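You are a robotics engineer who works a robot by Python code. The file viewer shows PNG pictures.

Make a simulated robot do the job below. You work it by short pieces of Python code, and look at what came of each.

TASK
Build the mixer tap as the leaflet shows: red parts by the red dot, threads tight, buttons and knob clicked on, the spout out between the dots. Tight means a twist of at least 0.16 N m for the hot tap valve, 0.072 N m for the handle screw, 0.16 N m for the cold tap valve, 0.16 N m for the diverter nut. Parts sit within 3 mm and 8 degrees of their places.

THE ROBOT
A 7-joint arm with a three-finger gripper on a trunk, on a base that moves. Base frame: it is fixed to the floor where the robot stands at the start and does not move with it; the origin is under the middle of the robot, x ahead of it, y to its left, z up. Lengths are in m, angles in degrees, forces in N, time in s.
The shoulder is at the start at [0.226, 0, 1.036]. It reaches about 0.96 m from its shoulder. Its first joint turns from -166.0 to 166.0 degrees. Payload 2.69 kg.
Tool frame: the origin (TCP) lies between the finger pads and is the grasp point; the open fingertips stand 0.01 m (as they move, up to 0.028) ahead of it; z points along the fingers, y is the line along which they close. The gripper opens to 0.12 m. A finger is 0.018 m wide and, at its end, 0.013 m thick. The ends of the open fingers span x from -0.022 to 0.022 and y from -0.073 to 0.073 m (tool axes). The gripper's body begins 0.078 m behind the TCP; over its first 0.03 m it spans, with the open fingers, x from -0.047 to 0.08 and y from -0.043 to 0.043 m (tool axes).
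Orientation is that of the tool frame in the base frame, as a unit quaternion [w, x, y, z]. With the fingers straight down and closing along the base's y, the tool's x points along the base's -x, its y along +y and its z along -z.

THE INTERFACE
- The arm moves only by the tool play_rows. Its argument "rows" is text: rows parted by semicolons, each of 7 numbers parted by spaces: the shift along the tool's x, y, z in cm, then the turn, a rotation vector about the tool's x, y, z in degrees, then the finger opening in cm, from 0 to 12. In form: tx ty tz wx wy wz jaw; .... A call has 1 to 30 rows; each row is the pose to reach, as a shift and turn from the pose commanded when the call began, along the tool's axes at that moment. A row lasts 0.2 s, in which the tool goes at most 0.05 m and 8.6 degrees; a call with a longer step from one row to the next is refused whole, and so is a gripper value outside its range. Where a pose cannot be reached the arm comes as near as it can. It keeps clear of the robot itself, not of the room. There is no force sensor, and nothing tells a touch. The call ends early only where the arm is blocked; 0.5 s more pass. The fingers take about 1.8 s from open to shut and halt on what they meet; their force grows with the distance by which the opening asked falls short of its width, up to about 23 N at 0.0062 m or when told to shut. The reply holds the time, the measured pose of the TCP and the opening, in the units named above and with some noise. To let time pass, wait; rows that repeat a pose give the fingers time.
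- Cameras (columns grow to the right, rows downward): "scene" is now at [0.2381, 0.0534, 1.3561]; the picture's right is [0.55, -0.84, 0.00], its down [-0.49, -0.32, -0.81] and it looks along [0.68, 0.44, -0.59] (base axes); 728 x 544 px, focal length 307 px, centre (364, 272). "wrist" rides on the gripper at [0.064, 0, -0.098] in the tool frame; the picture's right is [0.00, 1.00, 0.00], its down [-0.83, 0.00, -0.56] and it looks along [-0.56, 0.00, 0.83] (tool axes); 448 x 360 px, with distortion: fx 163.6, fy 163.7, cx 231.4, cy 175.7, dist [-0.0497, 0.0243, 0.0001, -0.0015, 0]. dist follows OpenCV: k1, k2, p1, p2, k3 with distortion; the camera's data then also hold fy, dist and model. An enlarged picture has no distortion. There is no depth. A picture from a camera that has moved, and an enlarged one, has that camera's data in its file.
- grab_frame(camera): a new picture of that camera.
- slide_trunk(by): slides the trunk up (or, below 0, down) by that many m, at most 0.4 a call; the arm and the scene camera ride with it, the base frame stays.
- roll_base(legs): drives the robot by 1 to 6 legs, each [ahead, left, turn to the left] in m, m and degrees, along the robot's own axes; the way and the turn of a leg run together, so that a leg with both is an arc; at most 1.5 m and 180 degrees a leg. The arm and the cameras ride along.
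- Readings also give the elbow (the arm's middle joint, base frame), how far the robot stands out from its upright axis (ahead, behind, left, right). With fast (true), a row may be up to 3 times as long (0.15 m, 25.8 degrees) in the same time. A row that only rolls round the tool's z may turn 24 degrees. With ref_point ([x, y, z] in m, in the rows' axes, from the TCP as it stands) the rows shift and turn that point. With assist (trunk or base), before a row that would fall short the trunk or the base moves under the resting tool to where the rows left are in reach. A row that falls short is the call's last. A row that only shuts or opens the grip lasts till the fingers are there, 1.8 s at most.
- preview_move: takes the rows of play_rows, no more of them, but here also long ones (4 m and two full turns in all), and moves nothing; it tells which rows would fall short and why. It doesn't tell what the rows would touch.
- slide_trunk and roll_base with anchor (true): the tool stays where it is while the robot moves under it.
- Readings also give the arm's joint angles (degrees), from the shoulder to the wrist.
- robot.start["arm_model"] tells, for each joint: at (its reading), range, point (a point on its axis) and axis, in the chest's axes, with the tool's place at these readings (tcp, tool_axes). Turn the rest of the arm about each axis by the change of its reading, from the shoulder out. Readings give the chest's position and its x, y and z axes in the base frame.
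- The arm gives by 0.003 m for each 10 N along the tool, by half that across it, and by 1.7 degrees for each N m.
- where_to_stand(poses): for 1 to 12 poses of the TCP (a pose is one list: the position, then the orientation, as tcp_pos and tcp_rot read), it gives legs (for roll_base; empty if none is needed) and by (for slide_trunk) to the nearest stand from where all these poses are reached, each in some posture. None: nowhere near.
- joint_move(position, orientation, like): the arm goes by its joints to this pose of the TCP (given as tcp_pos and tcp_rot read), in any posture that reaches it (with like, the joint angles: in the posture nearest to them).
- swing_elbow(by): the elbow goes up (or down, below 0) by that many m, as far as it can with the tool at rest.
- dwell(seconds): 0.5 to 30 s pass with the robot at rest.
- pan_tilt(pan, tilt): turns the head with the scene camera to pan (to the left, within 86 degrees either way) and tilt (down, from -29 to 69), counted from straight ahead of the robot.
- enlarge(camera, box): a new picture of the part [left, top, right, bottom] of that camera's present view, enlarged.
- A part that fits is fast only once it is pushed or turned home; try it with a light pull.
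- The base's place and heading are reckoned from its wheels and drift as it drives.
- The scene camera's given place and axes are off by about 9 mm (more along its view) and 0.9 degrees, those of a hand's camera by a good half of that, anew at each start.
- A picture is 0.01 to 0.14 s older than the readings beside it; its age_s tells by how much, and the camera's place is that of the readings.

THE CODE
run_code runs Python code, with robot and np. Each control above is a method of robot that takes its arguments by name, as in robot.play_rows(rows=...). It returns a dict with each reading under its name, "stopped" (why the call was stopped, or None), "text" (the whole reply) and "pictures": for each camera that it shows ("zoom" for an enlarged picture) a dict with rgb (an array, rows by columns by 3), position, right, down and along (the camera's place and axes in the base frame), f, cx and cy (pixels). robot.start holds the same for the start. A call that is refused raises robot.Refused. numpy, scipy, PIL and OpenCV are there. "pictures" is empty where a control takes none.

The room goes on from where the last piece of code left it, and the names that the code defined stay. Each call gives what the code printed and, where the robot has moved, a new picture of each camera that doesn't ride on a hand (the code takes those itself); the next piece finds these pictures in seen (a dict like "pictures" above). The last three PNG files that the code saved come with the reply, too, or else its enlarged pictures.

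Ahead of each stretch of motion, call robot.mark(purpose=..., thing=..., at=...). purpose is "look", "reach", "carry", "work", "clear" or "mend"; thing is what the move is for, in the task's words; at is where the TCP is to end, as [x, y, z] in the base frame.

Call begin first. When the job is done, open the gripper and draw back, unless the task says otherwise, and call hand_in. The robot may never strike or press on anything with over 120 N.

Request:
begin()

```text
The code runs in /workdir/runs/start0.
t: 0.0
tcp_pos: [0.5148, -0.127, 1.0955]
tcp_rot: [0.0, -0.001, 1.0, 0.0]
width: 0.1199
joint angles: [86.0, 106.2, -49.1, 117.9, -53.3, 115.2, -133.6]
elbow: [0.2784, -0.3387, 1.1576]
trunk travel left (down, up): [-0.613, 0.0]
robot x, y, heading: [0.0019, -0.0027, 0.0]
stands out: [0.567, 0.306, 0.306, 0.409]
chest position: [0.1258, -0.0004, 1.0358]
chest axes: [[1.0, 0.0, 0.0], [0.0, 1.0, 0.0], [0.0, 0.0, 1.0]]
head pan, tilt: [33.0, 35.9]
at 0 s; pictures: scene
```

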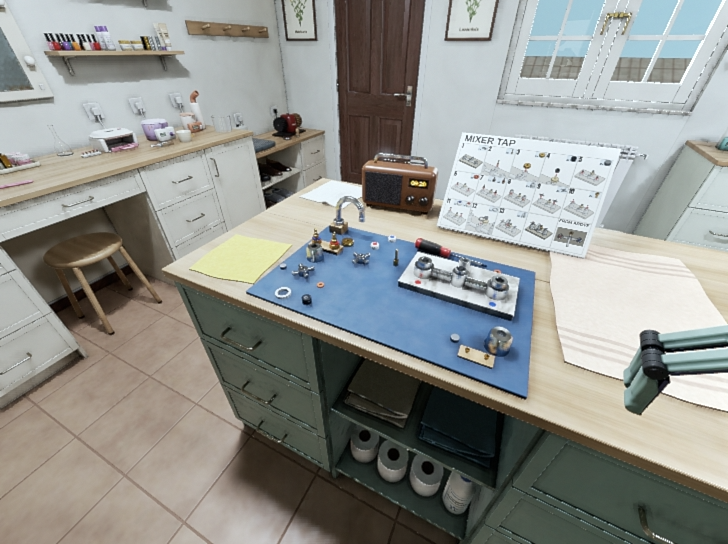

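```python
import json, cv2
from PIL import Image
print({k:(v if k!='pictures' else None) for k,v in robot.start.items()})
def save(p,name):
    Image.fromarray(p['rgb']).save(name)
z=robot.enlarge(camera='scene',box=[430,120,630,270])['pictures']['zoom']; save(z,'leaf.png')
print({k:v for k,v in z.items() if k!='rgb'}, z['rgb'].shape)
z1=robot.enlarge(camera='scene',box=[255,185,415,320])['pictures']['zoom']; save(z1,'parts1.png')
z2=robot.enlarge(camera='scene',box=[380,230,550,380])['pictures']['zoom']; save(z2,'parts2.png')
```

```text
{'stopped': None, 'text': 't: 0.0\ntcp_pos: [0.5148, -0.127, 1.0955]\ntcp_rot: [0.0, -0.001, 1.0, 0.0]\nwidth: 0.1199\njoint angles: [86.0, 106.2, -49.1, 117.9, -53.3, 115.2, -133.6]\nelbow: [0.2784, -0.3387, 1.1576]\ntrunk travel left (down, up): [-0.613, 0.0]\nrobot x, y, heading: [0.0019, -0.0027, 0.0]\nstands out: [0.567, 0.306, 0.306, 0.409]\nchest position: [0.1258, -0.0004, 1.0358]\nchest axes: [[1.0, 0.0, 0.0], [0.0, 1.0, 0.0], [0.0, 0.0, 1.0]]\nhead pan, tilt: [33.0, 35.9]', 't': 0.0, 'tcp_pos': [0.5148, -0.127, 1.0955], 'tcp_rot': [0.0, -0.001, 1.0, 0.0], 'width': 0.1199, 'joint angles': [86.0, 106.2, -49.1, 117.9, -53.3, 115.2, -133.6], 'elbow': [0.2784, -0.3387, 1.1576], 'trunk travel left (down, up)': [-0.613, 0.0], 'robot x, y, heading': [0.0019, -0.0027, 0.0], 'stands out': [0.567, 0.306, 0.306, 0.409], 'chest position': [0.1258, -0.0004, 1.0358], 'chest axes': [[1.0, 0.0, 0.0], [0.0, 1.0, 0.0], [0.0, 0.0, 1.0]], 'head pan, tilt': [33.0, 35.9], 'pictures': None, 'arm_model': {'at': [85.97, 106.19, -49.1, 117.86, -53.33, 115.16, -133.56], 'range': [[-164.0, 164.0], [-66.0, 124.0], [-147.0, 147.0], [2.0, 147.0], [-164.0, 164.0], [-115.0, 115.0], [-172.0, 172.0]], 'point': [[0.1, 0.0, 0.1], [0.1, 0.0, 0.0], [0.1073, -0.1035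, 0.0301], [0.1505, -0.3366, 0.1225], [0.2366, -0.287, 0.1906], [0.3893, -0.1265, 0.2948], [0.3893, -0.1265, 0.2248]], 'axis': [[0.0, 0.0, -1.0], [-0.9975, -0.0703, 0.0], [0.0675, -0.958, 0.2788], [-0.6679, 0.1641, 0.7259], [0.6236, 0.6557, 0.4256], [-0.7246, 0.6892, 0.0001], [0.0003, 0.0004, -1.0]], 'slides': [False, False, False, False, False, False, False], 'tcp': [0.3894, -0.1264, 0.0594], 'tool_axes': [[-1.0, 0.0001, -0.0003], [0.0001, 1.0, 0.0004], [0.0003, 0.0004, -1.0]]}}
{'position': array([0.2381, 0.0534, 1.3561]), 'right': array([ 0.545 , -0.8384,  0.    ]), 'down': array([-0.4918, -0.3197, -0.8099]), 'along': array([ 0.679 ,  0.4414, -0.5866]), 'f': 1114.4, 'cx': -238.0, 'cy': 551.3, 'age_s': 0.039} (544, 728, 3)
at 0 s; pictures: leaf.png, parts1.png, parts2.png
```

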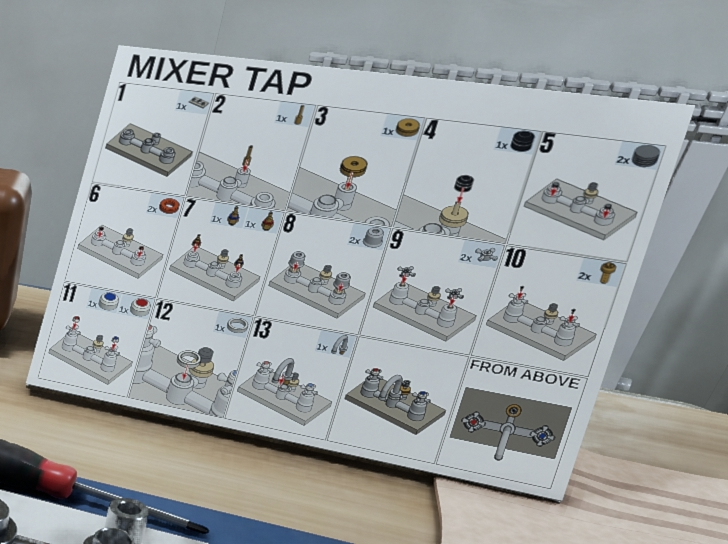

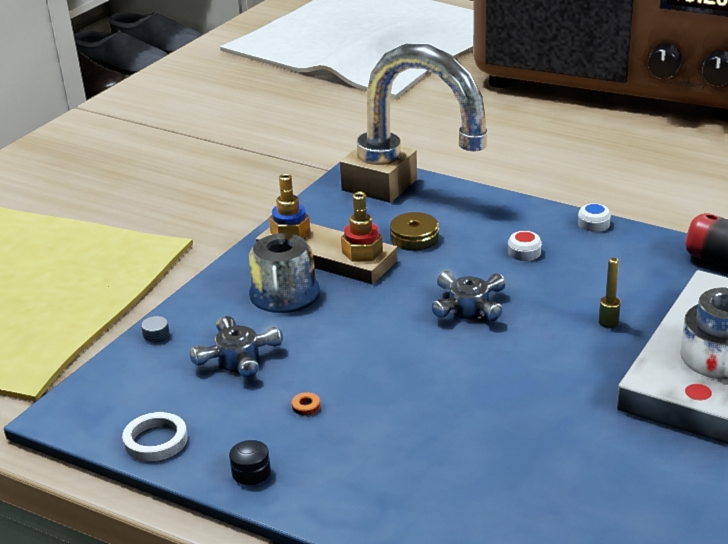

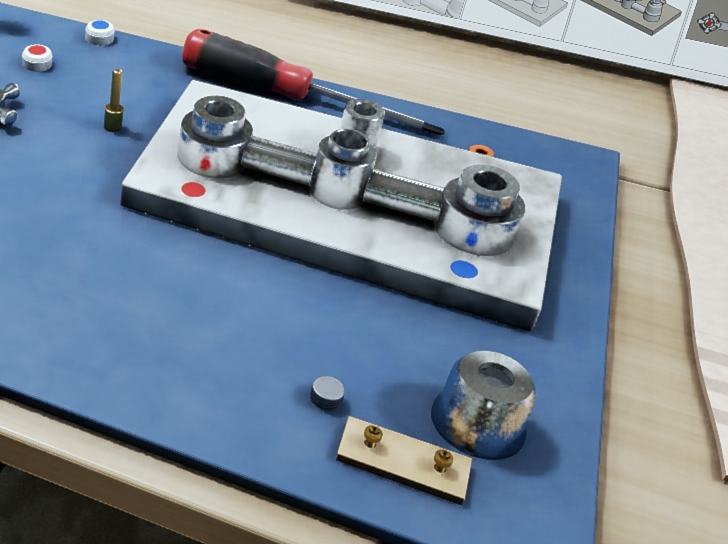

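```python
def zoom(box,name=None,cam='scene'):
    z=robot.enlarge(camera=cam,box=[float(b) for b in box])['pictures']['zoom']
    if name: save(z,name)
    return z
zoom([450,135,550,210],'l1.png');zoom([530,140,630,215],'l2.png');zoom([430,170,530,245],'l3.png')
```

```text
at 0 s; pictures: l1.png, l2.png, l3.png
```

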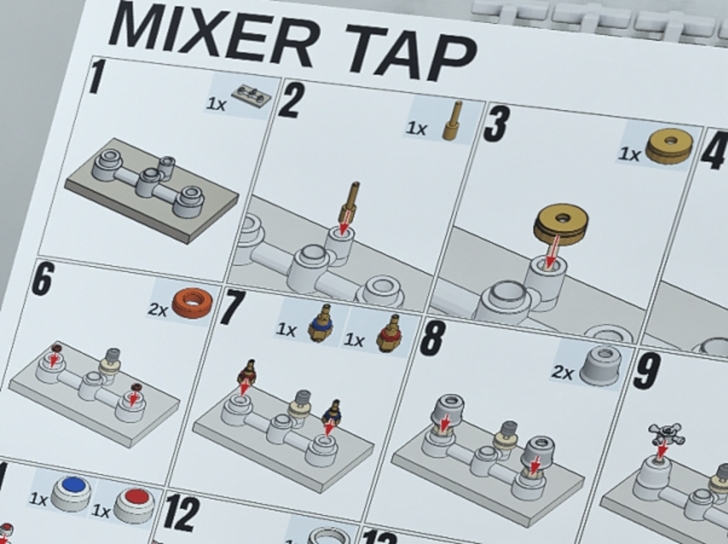

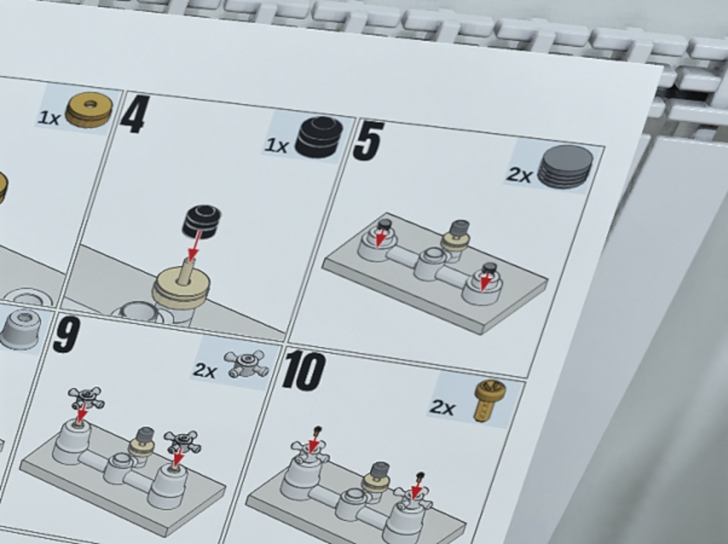

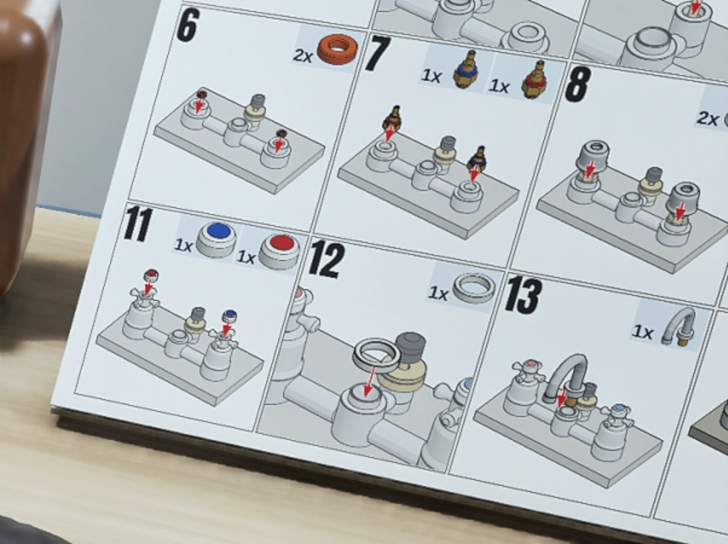

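```python
zoom([490,190,600,265],'l1.png');zoom([290,215,380,285],'l2.png');zoom([400,240,530,330],'l3.png')
r=robot.grab_frame(camera='wrist'); print(r.keys()); print({k:v for k,v in r['pictures']['wrist'].items() if k!='rgb'})
```

```text
dict_keys(['stopped', 'text', 'taken', 'pictures'])
{'position': array([ 0.4529, -0.1265,  1.1934]), 'right': array([-6.6e-03,  1.0e+00, -1.0e-04]), 'down': array([0.831 , 0.0055, 0.5563]), 'along': array([ 0.5563,  0.0036, -0.831 ]), 'f': 163.6, 'cx': 231.4, 'cy': 175.7, 'fy': 163.7, 'dist': array([-0.0497,  0.0243,  0.0001, -0.0015,  0.    ]), 'model': 'radial', 'age_s': 0.024}
at 0 s; pictures: l1.png, l2.png, l3.png
```

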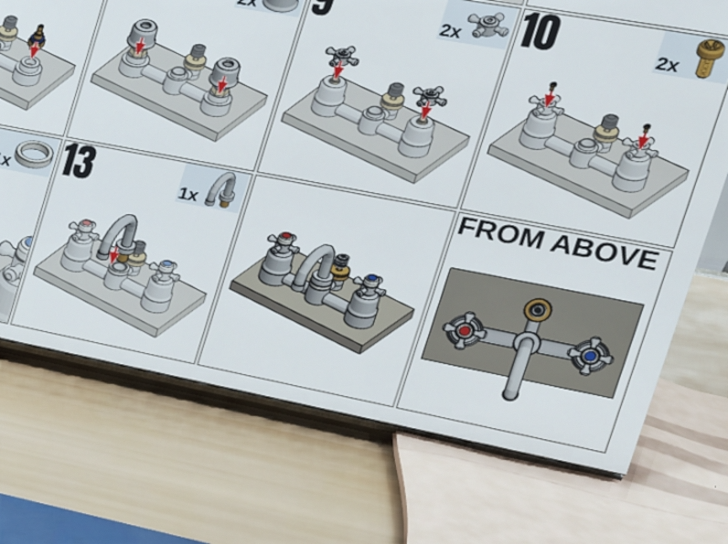

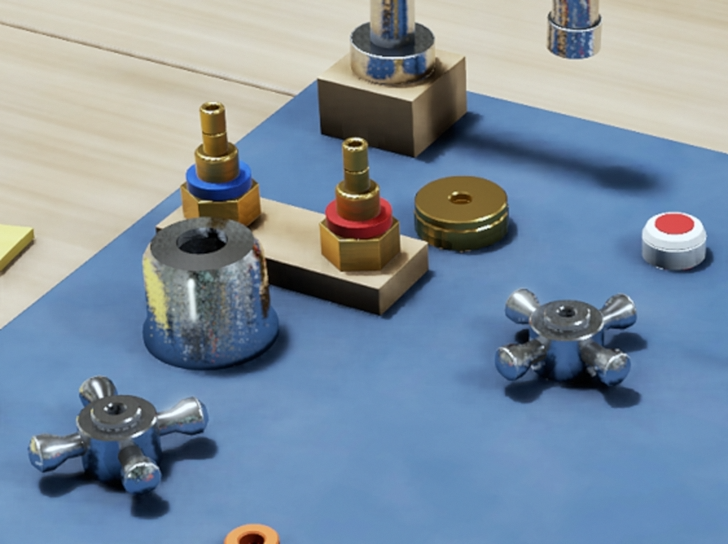

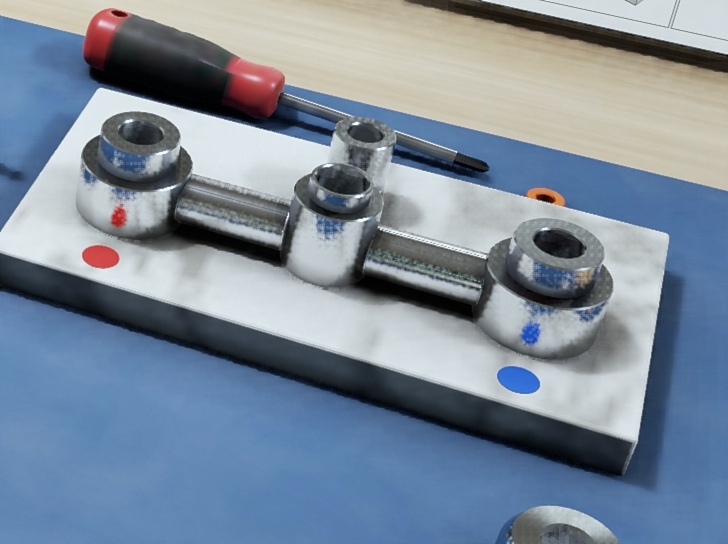

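```python
W0=r['pictures']['wrist']; Image.fromarray(W0['rgb']).resize((896,720),Image.LANCZOS).save('w.png')
S0=robot.grab_frame(camera='scene')['pictures']['scene']; print({k:v for k,v in S0.items() if k!='rgb'})
zoom([435,315,525,382],'l2.png');zoom([265,255,355,322],'l3.png');
```

```text
{'position': array([0.2381, 0.0534, 1.3561]), 'right': array([ 0.545 , -0.8384,  0.    ]), 'down': array([-0.4918, -0.3197, -0.8099]), 'along': array([ 0.679 ,  0.4414, -0.5866]), 'f': 307.3, 'cx': 364.0, 'cy': 272.0, 'age_s': 0.039}
at 0 s; pictures: w.png, l2.png, l3.png
```

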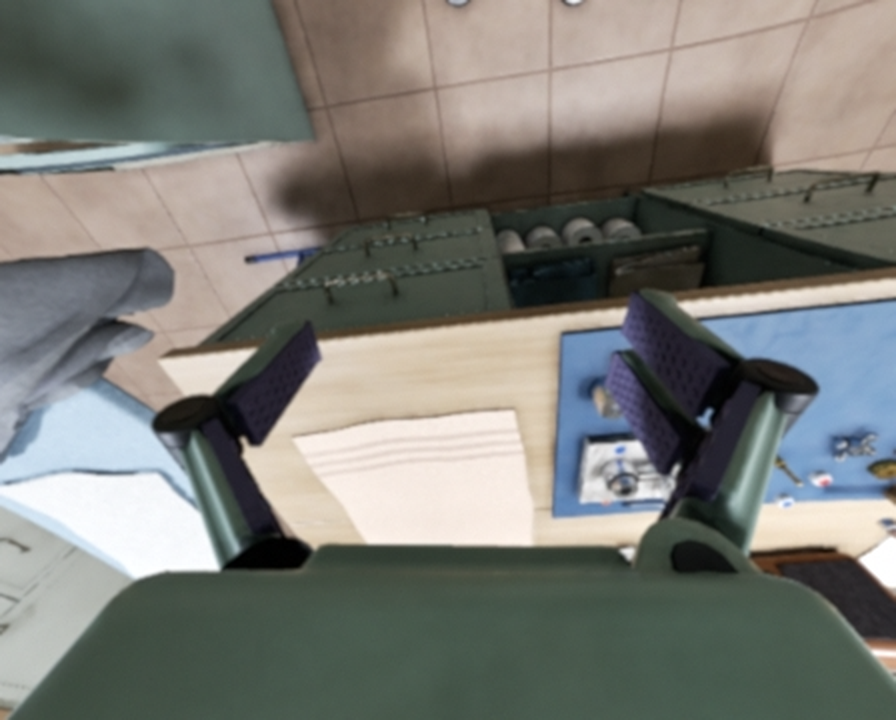

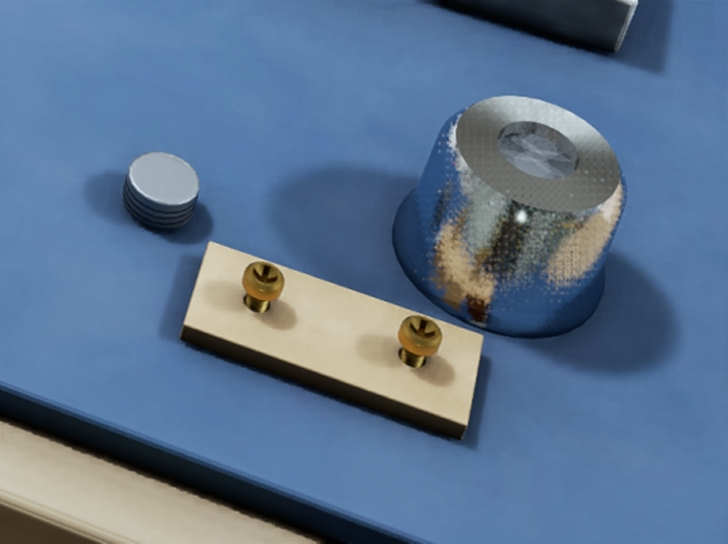

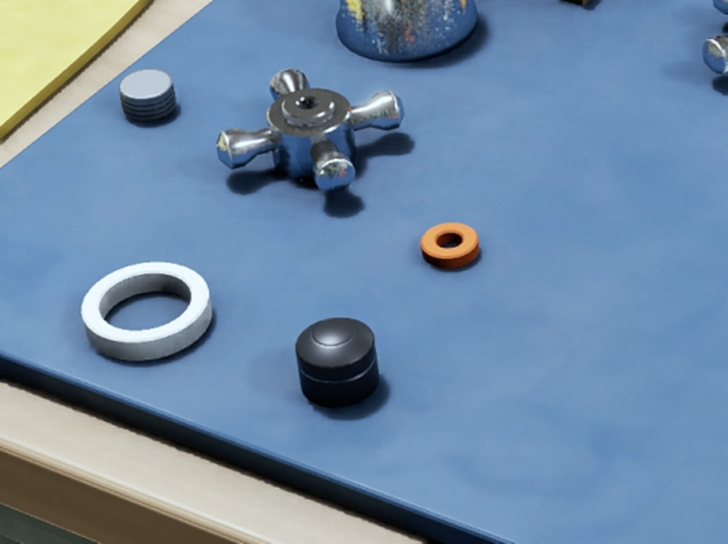

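```python
from scipy.spatial.transform import Rotation as Rot
np.set_printoptions(precision=4,suppress=True,linewidth=160)
def camR(p): return np.array([p['right'],p['down'],p['along']],float).T
def ray(p,u,v):
    if 'dist' in p and p['dist'] is not None:
        K=np.array([[p['f'],0,p['cx']],[0,p.get('fy',p['f']),p['cy']],[0,0,1]])
        x,y=cv2.undistortPointsIter(np.array([[[u,v]]],float),K,np.array(p['dist'],float),None,None,(3,50,1e-9))[0,0]
    else: x,y=(u-p['cx'])/p['f'],(v-p['cy'])/p['f']
    d=camR(p)@np.array([x,y,1.]); return np.array(p['position'],float),d/np.linalg.norm(d)
def proj(p,P):
    q=(np.atleast_2d(P)-p['position'])@camR(p); x,y=q[:,0]/q[:,2],q[:,1]/q[:,2]
    if 'dist' in p and p['dist'] is not None:
        k1,k2,p1,p2,k3=p['dist']; r2=x*x+y*y; s=1+k1*r2+k2*r2*r2
        x,y=x*s+2*p1*x*y+p2*(r2+2*x*x), y*s+p1*(r2+2*y*y)+2*p2*x*y
    return np.squeeze(np.c_[p['f']*x+p['cx'],p.get('fy',p['f'])*y+p['cy']])
def onz(p,u,v,z):
    o,d=ray(p,u,v); return o+d*(z-o[2])/d[2]
def tri(obs):
    A=np.zeros((3,3));b=np.zeros(3);rs=[ray(*o) for o in obs]
    for o,d in rs:
        M=np.eye(3)-np.outer(d,d);A+=M;b+=M@o
    P=np.linalg.solve(A,b)
    return P,[round(float(np.linalg.norm(np.cross(P-o,d)))*1000,1) for o,d in rs]
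print(tri([(z2,464,269),(W0,310,225.7)]))
print(tri([(S0,527,397),(W0,281,166)]))
print(tri([(S0,535,272),(W0,276.5,258)]))
print(tri([(z1,524,238),(W0,411,240)]))
```

```text
(array([0.8121, 0.0917, 0.9037]), [1.6, 1.6])
(array([ 0.6346, -0.0156,  0.8828]), [0.3, 0.3])
(array([1.0065, 0.0343, 0.8905]), [5.8, 5.8])
(array([0.9075, 0.453 , 0.8873]), [5.3, 5.3])
at 0 s; pictures: none, as the robot has not moved
```

```python
zt=0.883
for n,(u,v) in dict(c_fl=(246,292),c_fr=(527,397),c_br=(535,272),c_bl=(329,222),edge1=(163,269),edge2=(728,487),edge3=(400,365)).items(): print(n,onz(S0,u,v,zt))
for n,(u,v) in dict(spring1=(155,333),ring=(155,441),knob=(250,472),washer1=(306,406),handle1=(237,362),handle2=(470,308),shroud1=(284,292),vblue=(289,245),vred=(362,268),nut=(415,238),bred=(524,251),bblue=(594,222),pin=(609,321),spout=(378,183)).items(): print(n,onz(z1,u,v,zt))
for n,(u,v) in dict(spring2=(327,398),shroud2=(478,420),s1=(372,450),s2=(442,475),w2=(481,153),sd_tip=(442,133),sd_end=(190,55),pl1=(122,207),pl2=(532,330)).items(): print(n,onz(z2,u,v,zt))
for n,(u,v,h) in dict(hot=(220,108,.06),cold=(490,181,.06),mid=(348,138,.06),div=(364,108,.055)).items(): print(n,onz(z2,u,v,zt+h))
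```

```text
c_fl [0.562  0.6029 0.883 ]
c_fr [ 0.6348 -0.0155  0.883 ]
c_br [1.0303 0.0331 0.883 ]
c_bl [0.9631 0.666  0.883 ]
edge1 [0.5057 0.8651 0.883 ]
edge2 [ 0.6403 -0.2647  0.883 ]
edge3 [0.576  0.1936 0.883 ]
spring1 [0.6844 0.6018 0.883 ]
ring [0.6042 0.5214 0.883 ]
knob [0.614  0.4557 0.883 ]
washer1 [0.6787 0.4678 0.883 ]
handle1 [0.6898 0.5341 0.883 ]
handle2 [0.8233 0.4427 0.883 ]
shroud1 [0.7693 0.5624 0.883 ]
vblue [0.8199 0.6006 0.883 ]
vred [0.8239 0.536  0.883 ]
nut [0.8788 0.5285 0.883 ]
bred [0.9072 0.4507 0.883 ]
bblue [0.9723 0.4281 0.883 ]
pin [0.8612 0.3556 0.883 ]
spout [0.9327 0.6032 0.883 ]
spring2 [0.6905 0.1296 0.883 ]
shroud2 [0.72   0.0554 0.883 ]
s1 [0.6686 0.0972 0.883 ]
s2 [0.6725 0.0618 0.883 ]
w2 [0.9755 0.1159 0.883 ]
sd_tip [0.9857 0.1465 0.883 ]
sd_end [0.9864 0.3511 0.883 ]
pl1 [0.7786 0.3043 0.883 ]
pl2 [0.8078 0.0458 0.883 ]
hot [0.8396 0.2672 0.943 ]
cold [0.855  0.0961 0.943 ]
mid [0.8522 0.1839 0.943 ]
div [0.9   0.188 0.938]
at 0 s; pictures: none, as the robot has not moved
```

```python
for i in range(4):
    r=robot.grab_frame(camera='wrist'); p=r['pictures']['wrist']; print(r['text'],[list(map(float,p[k])) for k in('position','right','along')])
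AM=robot.start['arm_model']
q0=np.array(AM['at']);AX=np.array(AM['axis']);AX/=np.linalg.norm(AX,axis=1)[:,None];PT=np.array(AM['point']);RNG=np.array(AM['range'])
def fk(q,full=False):
    R=np.eye(3);t=np.zeros(3);pts=[]
    for i in range(7):
        pts.append(R@PT[i]+t)
        Ri=Rot.from_rotvec(AX[i]*np.radians(q[i]-q0[i])).as_matrix()
        t=t+R@(PT[i]-Ri@PT[i]);R=R@Ri
    o=(R@np.array(AM['tcp'])+t,R@np.array(AM['tool_axes']).T)
    return o+(pts,) if full else o
print(fk(q0), np.linalg.norm(PT[3]-PT[1]),np.linalg.norm(PT[5]-PT[3]))
def Rdown(yaw):  # yaw 0: tool x along -x (camera toward the robot)
    return Rot.from_euler('z',yaw,degrees=True).as_matrix()@np.diag([-1.,1,-1])
def quat(R):
    x,y,z,w=Rot.from_matrix(R).as_quat(); return [float(w),float(x),float(y),float(z)]
def q2R(q): return Rot.from_quat([q[1],q[2],q[3],q[0]]).as_matrix()
poses=[[0.85,0.1,0.96],[0.84,0.27,0.96],[0.85,0.18,1.15],[0.61,0.52,0.91],[0.69,0.6,0.91],[0.93,0.6,0.95],[0.98,0.12,0.91],[0.67,0.06,0.91],[0.97,0.43,0.91]]
print(robot.where_to_stand(poses=[p+quat(Rdown(7)) for p in poses]))
zoom([600,300,728,420],'l1.png');zoom([140,100,400,295],'l2.png',cam='wrist');
```

```text
taken [[0.4529, -0.1265, 1.1934], [-0.0066, 1.0, -0.0001], [0.5563, 0.0036, -0.831]]
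taken [[0.4529, -0.1265, 1.1934], [-0.0066, 1.0, -0.0001], [0.5563, 0.0036, -0.831]]
taken [[0.4529, -0.1265, 1.1934], [-0.0066, 1.0, -0.0001], [0.5563, 0.0036, -0.831]]
taken [[0.4529, -0.1265, 1.1934], [-0.0066, 1.0, -0.0001], [0.5563, 0.0036, -0.831]]
(array([ 0.3894, -0.1264,  0.0594]), array([[-1.    ,  0.0001,  0.0003],
       [ 0.0001,  1.    ,  0.0004],
       [-0.0003,  0.0004, -1.    ]])) 0.3617403212250468 0.3617384967072208
{'stopped': None, 'text': 'legs: [[0.225, 0.3, 0.0]]\nby: 0.0', 'legs': [[0.225, 0.3, 0.0]], 'by': 0.0, 'pictures': {}}
at 0 s; pictures: scene, l1.png, l2.png
```

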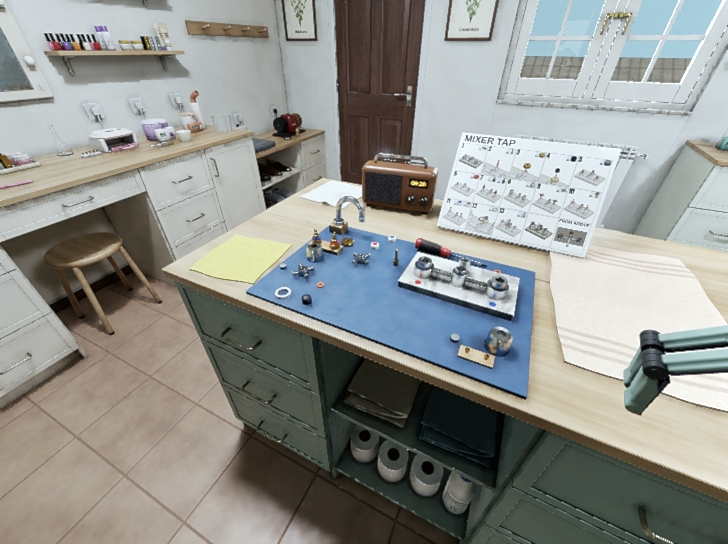

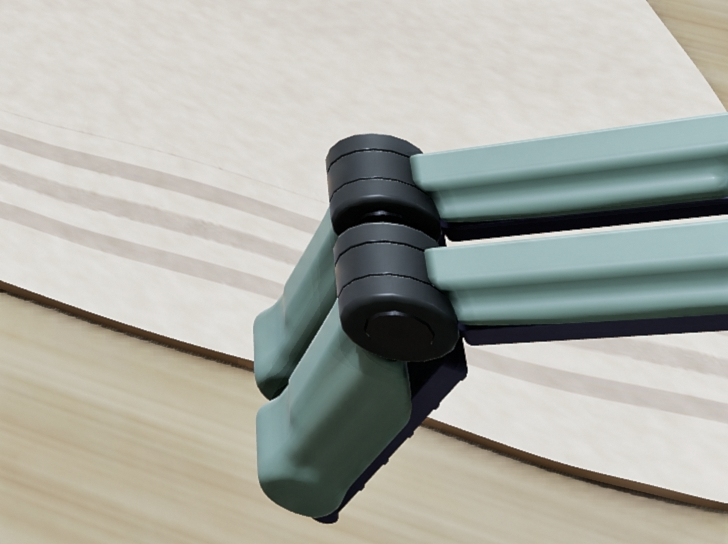

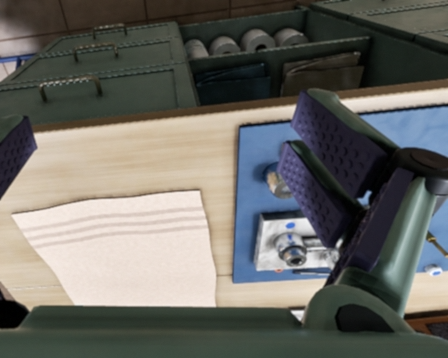

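```python
from scipy.optimize import least_squares
def ik(P,R,qs,w=0.002):
    def f(q):
        p,r=fk(q); return np.r_[(p-P)*100,Rot.from_matrix(r@R.T).as_rotvec()*30,(q-qs)*w]
    s=least_squares(f,np.clip(qs,RNG[:,0]+.1,RNG[:,1]-.1),bounds=(RNG[:,0],RNG[:,1]))
    p,r=fk(s.x); return s.x,np.linalg.norm(p-P),np.degrees(Rot.from_matrix(r@R.T).magnitude())
def test(bx,by,h,poses,yaw=7):
    Rb=Rot.from_euler('z',h,degrees=True).as_matrix(); c=np.array([bx,by,0])+Rb@np.array([0.1258,0,1.0358])
    for P in poses:
        q,e,a=ik(Rb.T@(np.array(P)-c),Rb.T@Rdown(yaw),q0); print(P,np.round(q),round(e,4),round(a,1),'elbow',(Rb@fk(q,True)[2][3]+c).round(2))
test(0.19,0.27,7,poses+[[0.84,0.27,1.22],[0.85,0.1,1.22]])
```

```text
[0.85, 0.1, 0.96] [  83.   96.  -71.  103.  -79.  107. -157.] 0.0 0.0 elbow [ 0.53 -0.04  1.09]
[0.84, 0.27, 0.96] [  68.   99.  -71.  113.  -74.  103. -132.] 0.0 0.0 elbow [0.61 0.   1.1 ]
[0.85, 0.18, 1.15] [  73.  118.  -63.   87.  -61.  115. -153.] 0.0 0.0 elbow [0.57 0.03 1.22]
[0.61, 0.52, 0.91] [ 34. 113. -76. 139. -64.  81. -74.] 0.0 0.0 elbow [0.72 0.18 1.19]
[0.69, 0.6, 0.91] [ 21. 104. -81. 119. -73.  91. -80.] 0.0 0.0 elbow [0.76 0.25 1.13]
[0.93, 0.6, 0.95] [  15.  101.  -81.   74.  -82.  101. -119.] 0.0 0.0 elbow [0.77 0.29 1.11]
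[0.98, 0.12, 0.91] [  64.   96.  -80.   78.  -86.  101. -165.] 0.0 0.0 elbow [0.64 0.02 1.08]
[0.67, 0.06, 0.91] [ 112.   85.  -68.  130.  -79.  110. -161.] 0.0 0.0 elbow [ 0.35 -0.06  1.02]
[0.97, 0.43, 0.91] [  36.   97.  -81.   84.  -84.   99. -131.] 0.0 0.0 elbow [0.74 0.16 1.08]
[0.84, 0.27, 1.22] [  66.  124.  -59.   85.  -54.  115. -143.] 0.0148 3.2 elbow [0.59 0.07 1.25]
[0.85, 0.1, 1.22] [  79.  124.  -65.   75.  -59.  115. -169.] 0.0171 3.7 elbow [0.53 0.03 1.25]
at 0 s; pictures: none, as the robot has not moved
```

```python
import pickle
def zoom_at(P,cam='scene',mag=6,name=None,base=None):
    b=base or robot.grab_frame(camera=cam)['pictures'][cam]
    u,v=proj(b,np.array(P,float)); H,W=b['rgb'].shape[:2]; w,h=W/mag/2,H/mag/2
    u=np.clip(u,w,W-w);v=np.clip(v,h,H-h)
    return zoom([u-w,v-h,u+w,v+h],name,cam)
A0={}
for n,P in dict(hot=[.84,.25,.93],cold=[.86,.12,.93],sd=[.98,.25,.9],scr=[.69,.09,.9],ring=[.65,.52,.89],valves=[.82,.53,.9],spout=[.93,.56,.95],pin=[.9,.41,.9]).items():
    A0[n]=zoom_at(P,base=S0)
robot.mark(purpose='reach',thing='stand at the mixer tap parts',at=[0.717,0.207,1.095])
r=robot.roll_base(legs=[[0.206,0.258,7]]); print(r['text'])
robot.mark(purpose='look',thing='mixer tap parts',at=[0.717,0.207,1.095])
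r=robot.pan_tilt(pan=-2,tilt=50); print(r['text'])
```

```text
t: 2.7
tcp_pos: [0.7073, 0.2023, 1.0965]
tcp_rot: [0.0, -0.062, 0.998, -0.001]
width: 0.1199
joint angles: [86.0, 106.2, -49.1, 117.9, -53.3, 115.2, -133.6]
elbow: [0.4951, -0.0375, 1.1594]
trunk travel left (down, up): [-0.613, 0.0]
robot x, y, heading: [0.1798, 0.2646, 7.2]
stands out: [0.567, 0.306, 0.306, 0.41]
chest position: [0.3048, 0.2797, 1.0371]
chest axes: [[0.9922, 0.1245, 0.0001], [-0.1245, 0.9922, 0.0004], [0.0, -0.0004, 1.0]]
head pan, tilt: [33.0, 35.9]
t: 4.1
tcp_pos: [0.708, 0.2032, 1.0957]
tcp_rot: [0.0, -0.063, 0.998, 0.001]
width: 0.1199
joint angles: [86.0, 106.2, -49.1, 117.9, -53.3, 115.2, -133.6]
elbow: [0.4949, -0.0351, 1.1612]
trunk travel left (down, up): [-0.613, 0.0]
robot x, y, heading: [0.18, 0.265, 7.2]
stands out: [0.567, 0.306, 0.306, 0.409]
chest position: [0.3064, 0.28, 1.0347]
chest axes: [[0.9922, 0.1246, 0.0], [-0.1246, 0.9922, 0.0], [0.0, 0.0, 1.0]]
head pan, tilt: [-1.9, 50.0]
at 4 s; pictures: scene, 028_zoom.png, 029_zoom.png, 030_zoom.png
```

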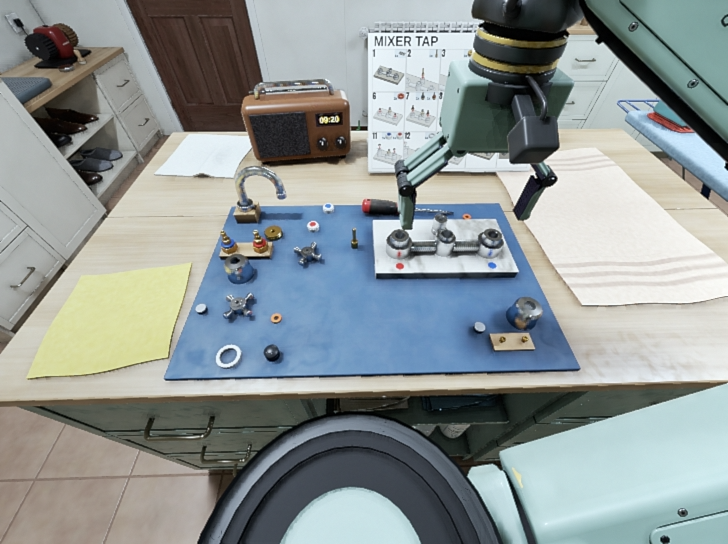

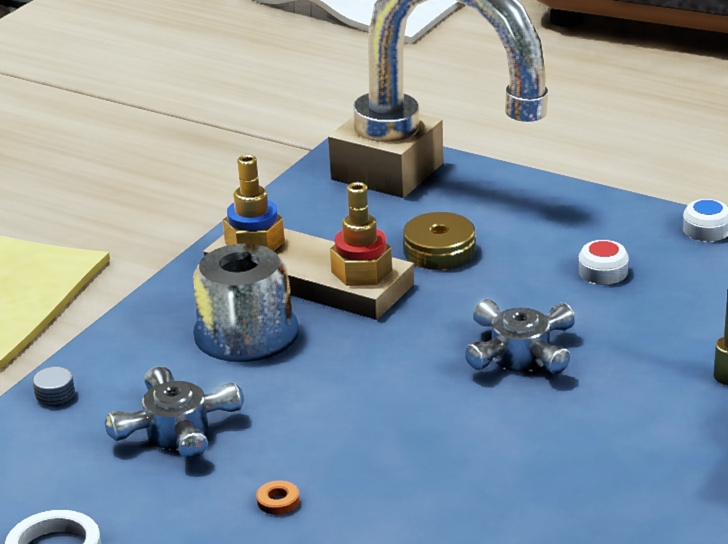

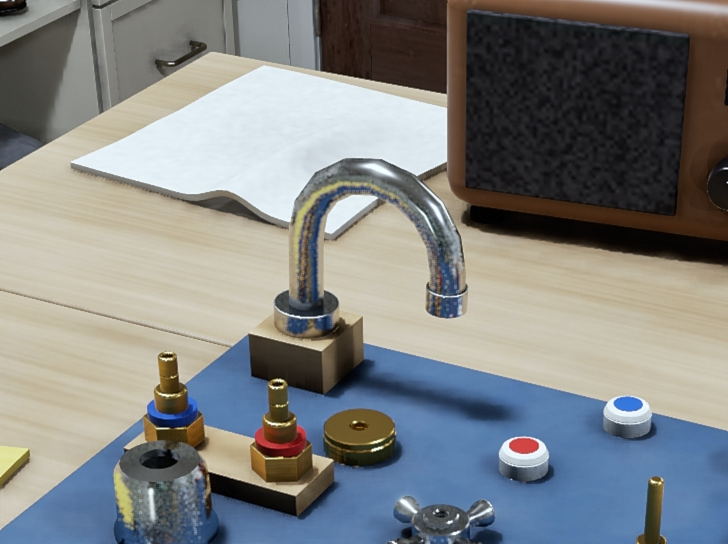

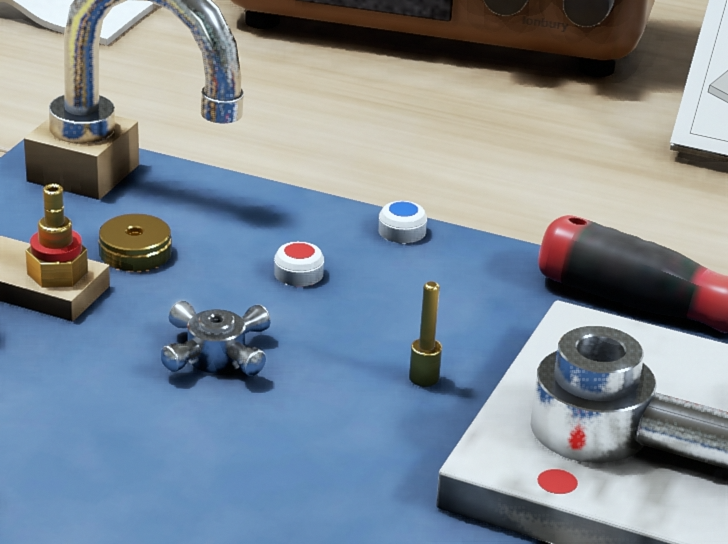

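```python
S1=robot.grab_frame(camera='scene')['pictures']['scene']; W1=robot.grab_frame(camera='wrist')['pictures']['wrist']
for p in (S1,W1): print({k:v for k,v in p.items() if k!='rgb'})
def zbox(u,v,cam='scene',mag=6,name=None):
    W,H=(728,544) if cam=='scene' else (448,360); w,h=W/mag/2,H/mag/2
    u=np.clip(u,w,W-w);v=np.clip(v,h,H-h)
    return zoom([u-w,v-h,u+w,v+h],name,cam)
A1={}
for n,(u,v) in dict(tap=(446,240),scr=(515,335),ring=(240,330),valves=(265,250),spout=(270,200),pin=(345,230)).items(): A1[n]=zbox(u,v)
save(A1['tap'],'a.png'); Image.fromarray(W1['rgb']).resize((1344,1080),Image.BICUBIC).save('w.png')
B1=zbox(225,245,'wrist',3,'b.png'); print({k:v for k,v in B1.items() if k!='rgb'},B1['rgb'].shape)
```

```text
{'position': array([0.4201, 0.2916, 1.3335]), 'right': array([ 0.0914, -0.9958,  0.    ]), 'down': array([-0.7632, -0.07  , -0.6423]), 'along': array([ 0.6397,  0.0587, -0.7664]), 'f': 307.3, 'cx': 364.0, 'cy': 272.0, 'age_s': 0.051}
{'position': array([0.6447, 0.1941, 1.1927]), 'right': array([-0.1281,  0.9917,  0.0001]), 'down': array([0.8247, 0.1064, 0.5555]), 'along': array([ 0.5509,  0.0712, -0.8316]), 'f': 163.6, 'cx': 231.4, 'cy': 175.7, 'fy': 163.7, 'dist': array([-0.0497,  0.0243,  0.0001, -0.0015,  0.    ]), 'model': 'radial', 'age_s': 0.036}
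{'position': array([0.6447, 0.1941, 1.1927]), 'right': array([-0.1281,  0.9917,  0.0001]), 'down': array([0.8247, 0.1064, 0.5555]), 'along': array([ 0.5509,  0.0712, -0.8316]), 'f': 475.4, 'cx': 242.0, 'cy': -27.1, 'age_s': 0.036} (358, 448, 3)
at 4 s; pictures: a.png, w.png, b.png
```

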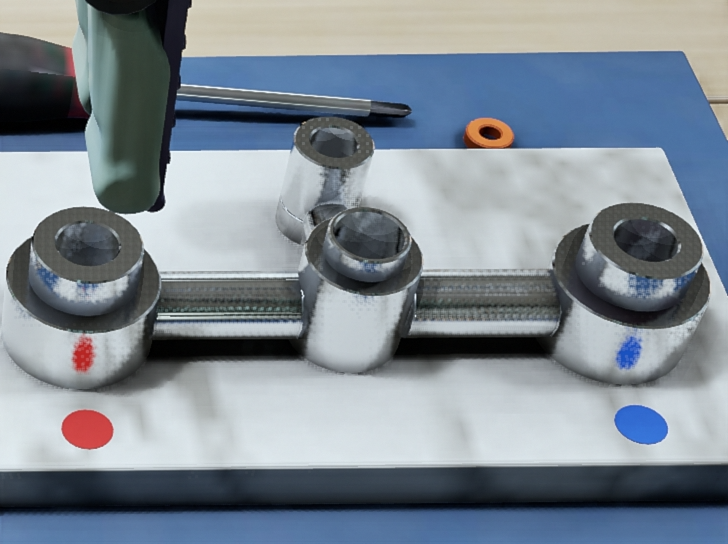

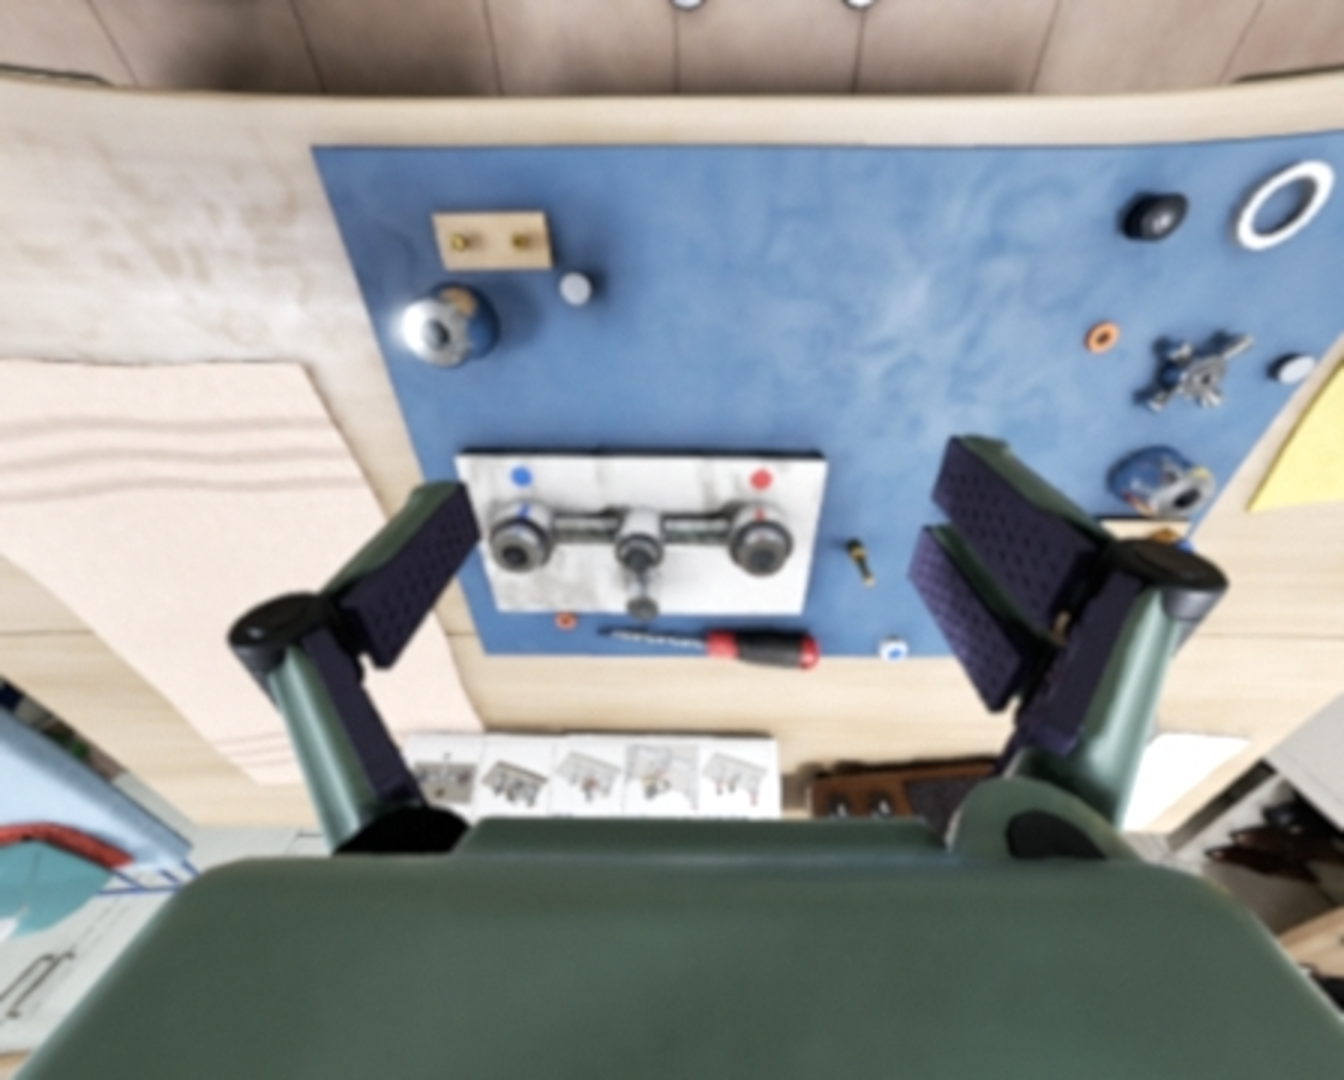

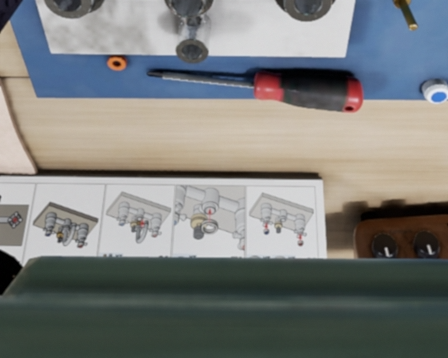

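```python
LOG=[]
def rec(r):
    w=r['pictures'].get('wrist') or robot.grab_frame(camera='wrist')['pictures']['wrist']
    e=dict(t=r['t'],p=np.array(r['tcp_pos']),R=q2R(r['tcp_rot']),w=r['width'],q=np.array(r['joint angles']),cp=np.array(w['position']),cR=camR(w),chest=r['chest position'])
    LOG.append(e); return e
for i in range(3):
    r=robot.dwell(seconds=0.5); e=rec(r); s=robot.grab_frame(camera='scene')['pictures']['scene']
    print(e['p'],r['tcp_rot'],e['w'],e['cp'],e['cR'][:,0],e['cR'][:,2],s['position'],s['along'])
```

```text
[0.708  0.2032 1.0957] [0.0, -0.063, 0.998, 0.001] 0.1199 [0.6447 0.1941 1.1927] [-0.1281  0.9917  0.0001] [ 0.5509  0.0712 -0.8316] [0.4201 0.2915 1.3335] [ 0.6396  0.0586 -0.7664]
[0.708  0.2032 1.0957] [0.0, -0.063, 0.998, 0.001] 0.1199 [0.6447 0.1941 1.1927] [-0.1281  0.9917  0.0001] [ 0.5508  0.0712 -0.8316] [0.4201 0.2916 1.3335] [ 0.6396  0.0586 -0.7664]
[0.708  0.2032 1.0957] [0.0, -0.063, 0.998, 0.001] 0.1199 [0.6447 0.1941 1.1927] [-0.1281  0.9917  0.0001] [ 0.5508  0.0713 -0.8316] [0.4201 0.2915 1.3335] [ 0.6396  0.0586 -0.7664]
at 6 s; pictures: scene
```

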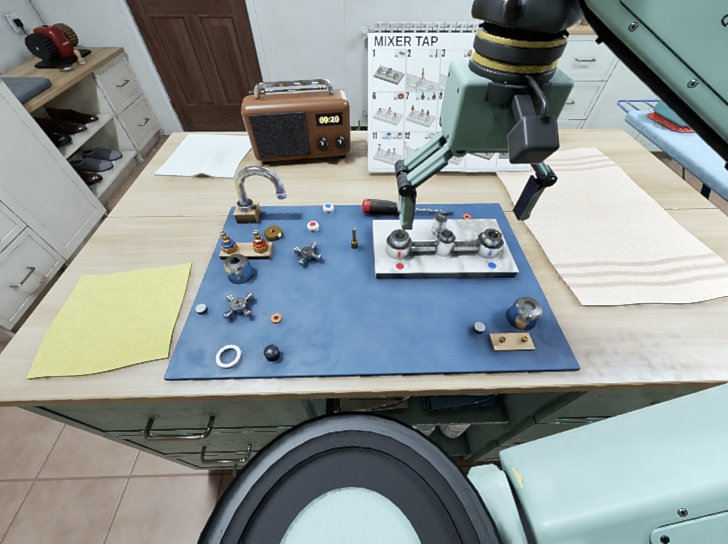

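```python
save(A1['scr'],'a.png');save(A1['ring'],'b.png');save(A1['valves'],'c.png')
```

```text
at 6 s; pictures: a.png, b.png, c.png
```

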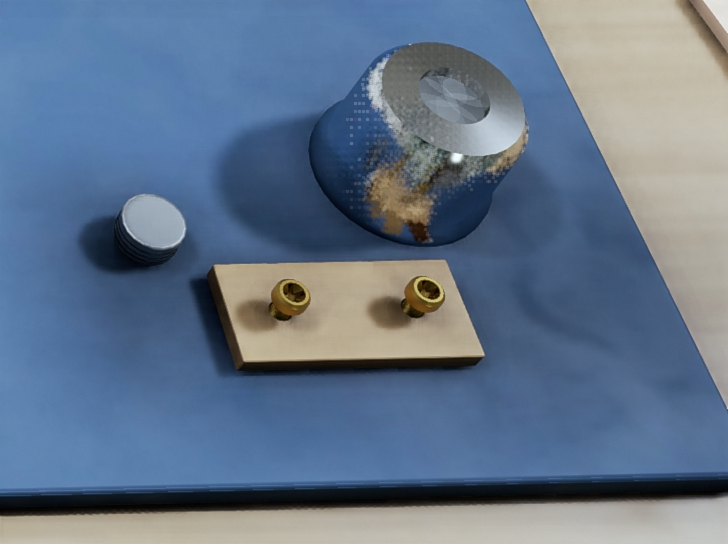

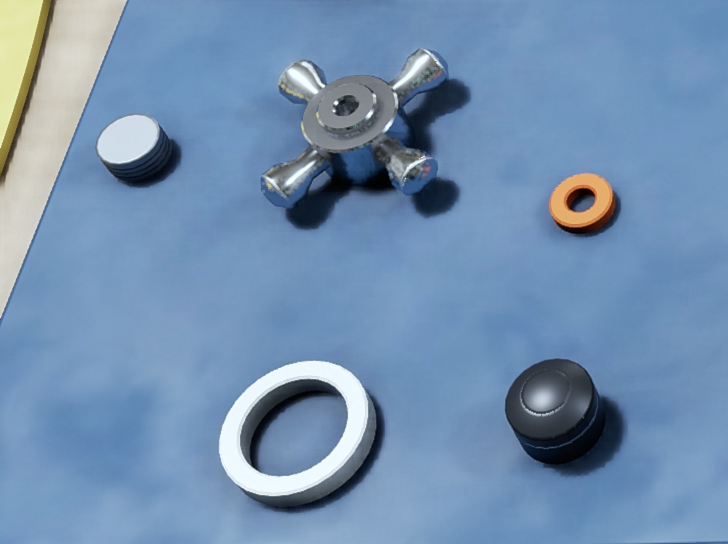

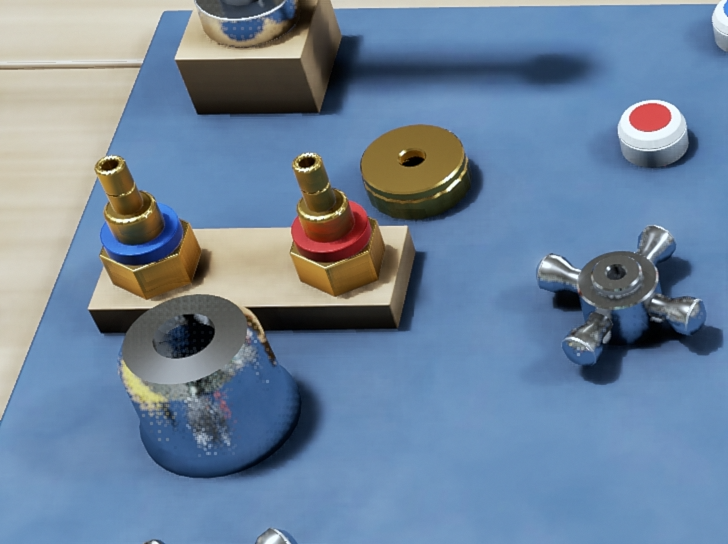

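```python
save(A1['pin'],'a.png');save(A1['spout'],'b.png');save(A0['sd'],'c.png')
```

```text
at 6 s; pictures: a.png, b.png, c.png
```

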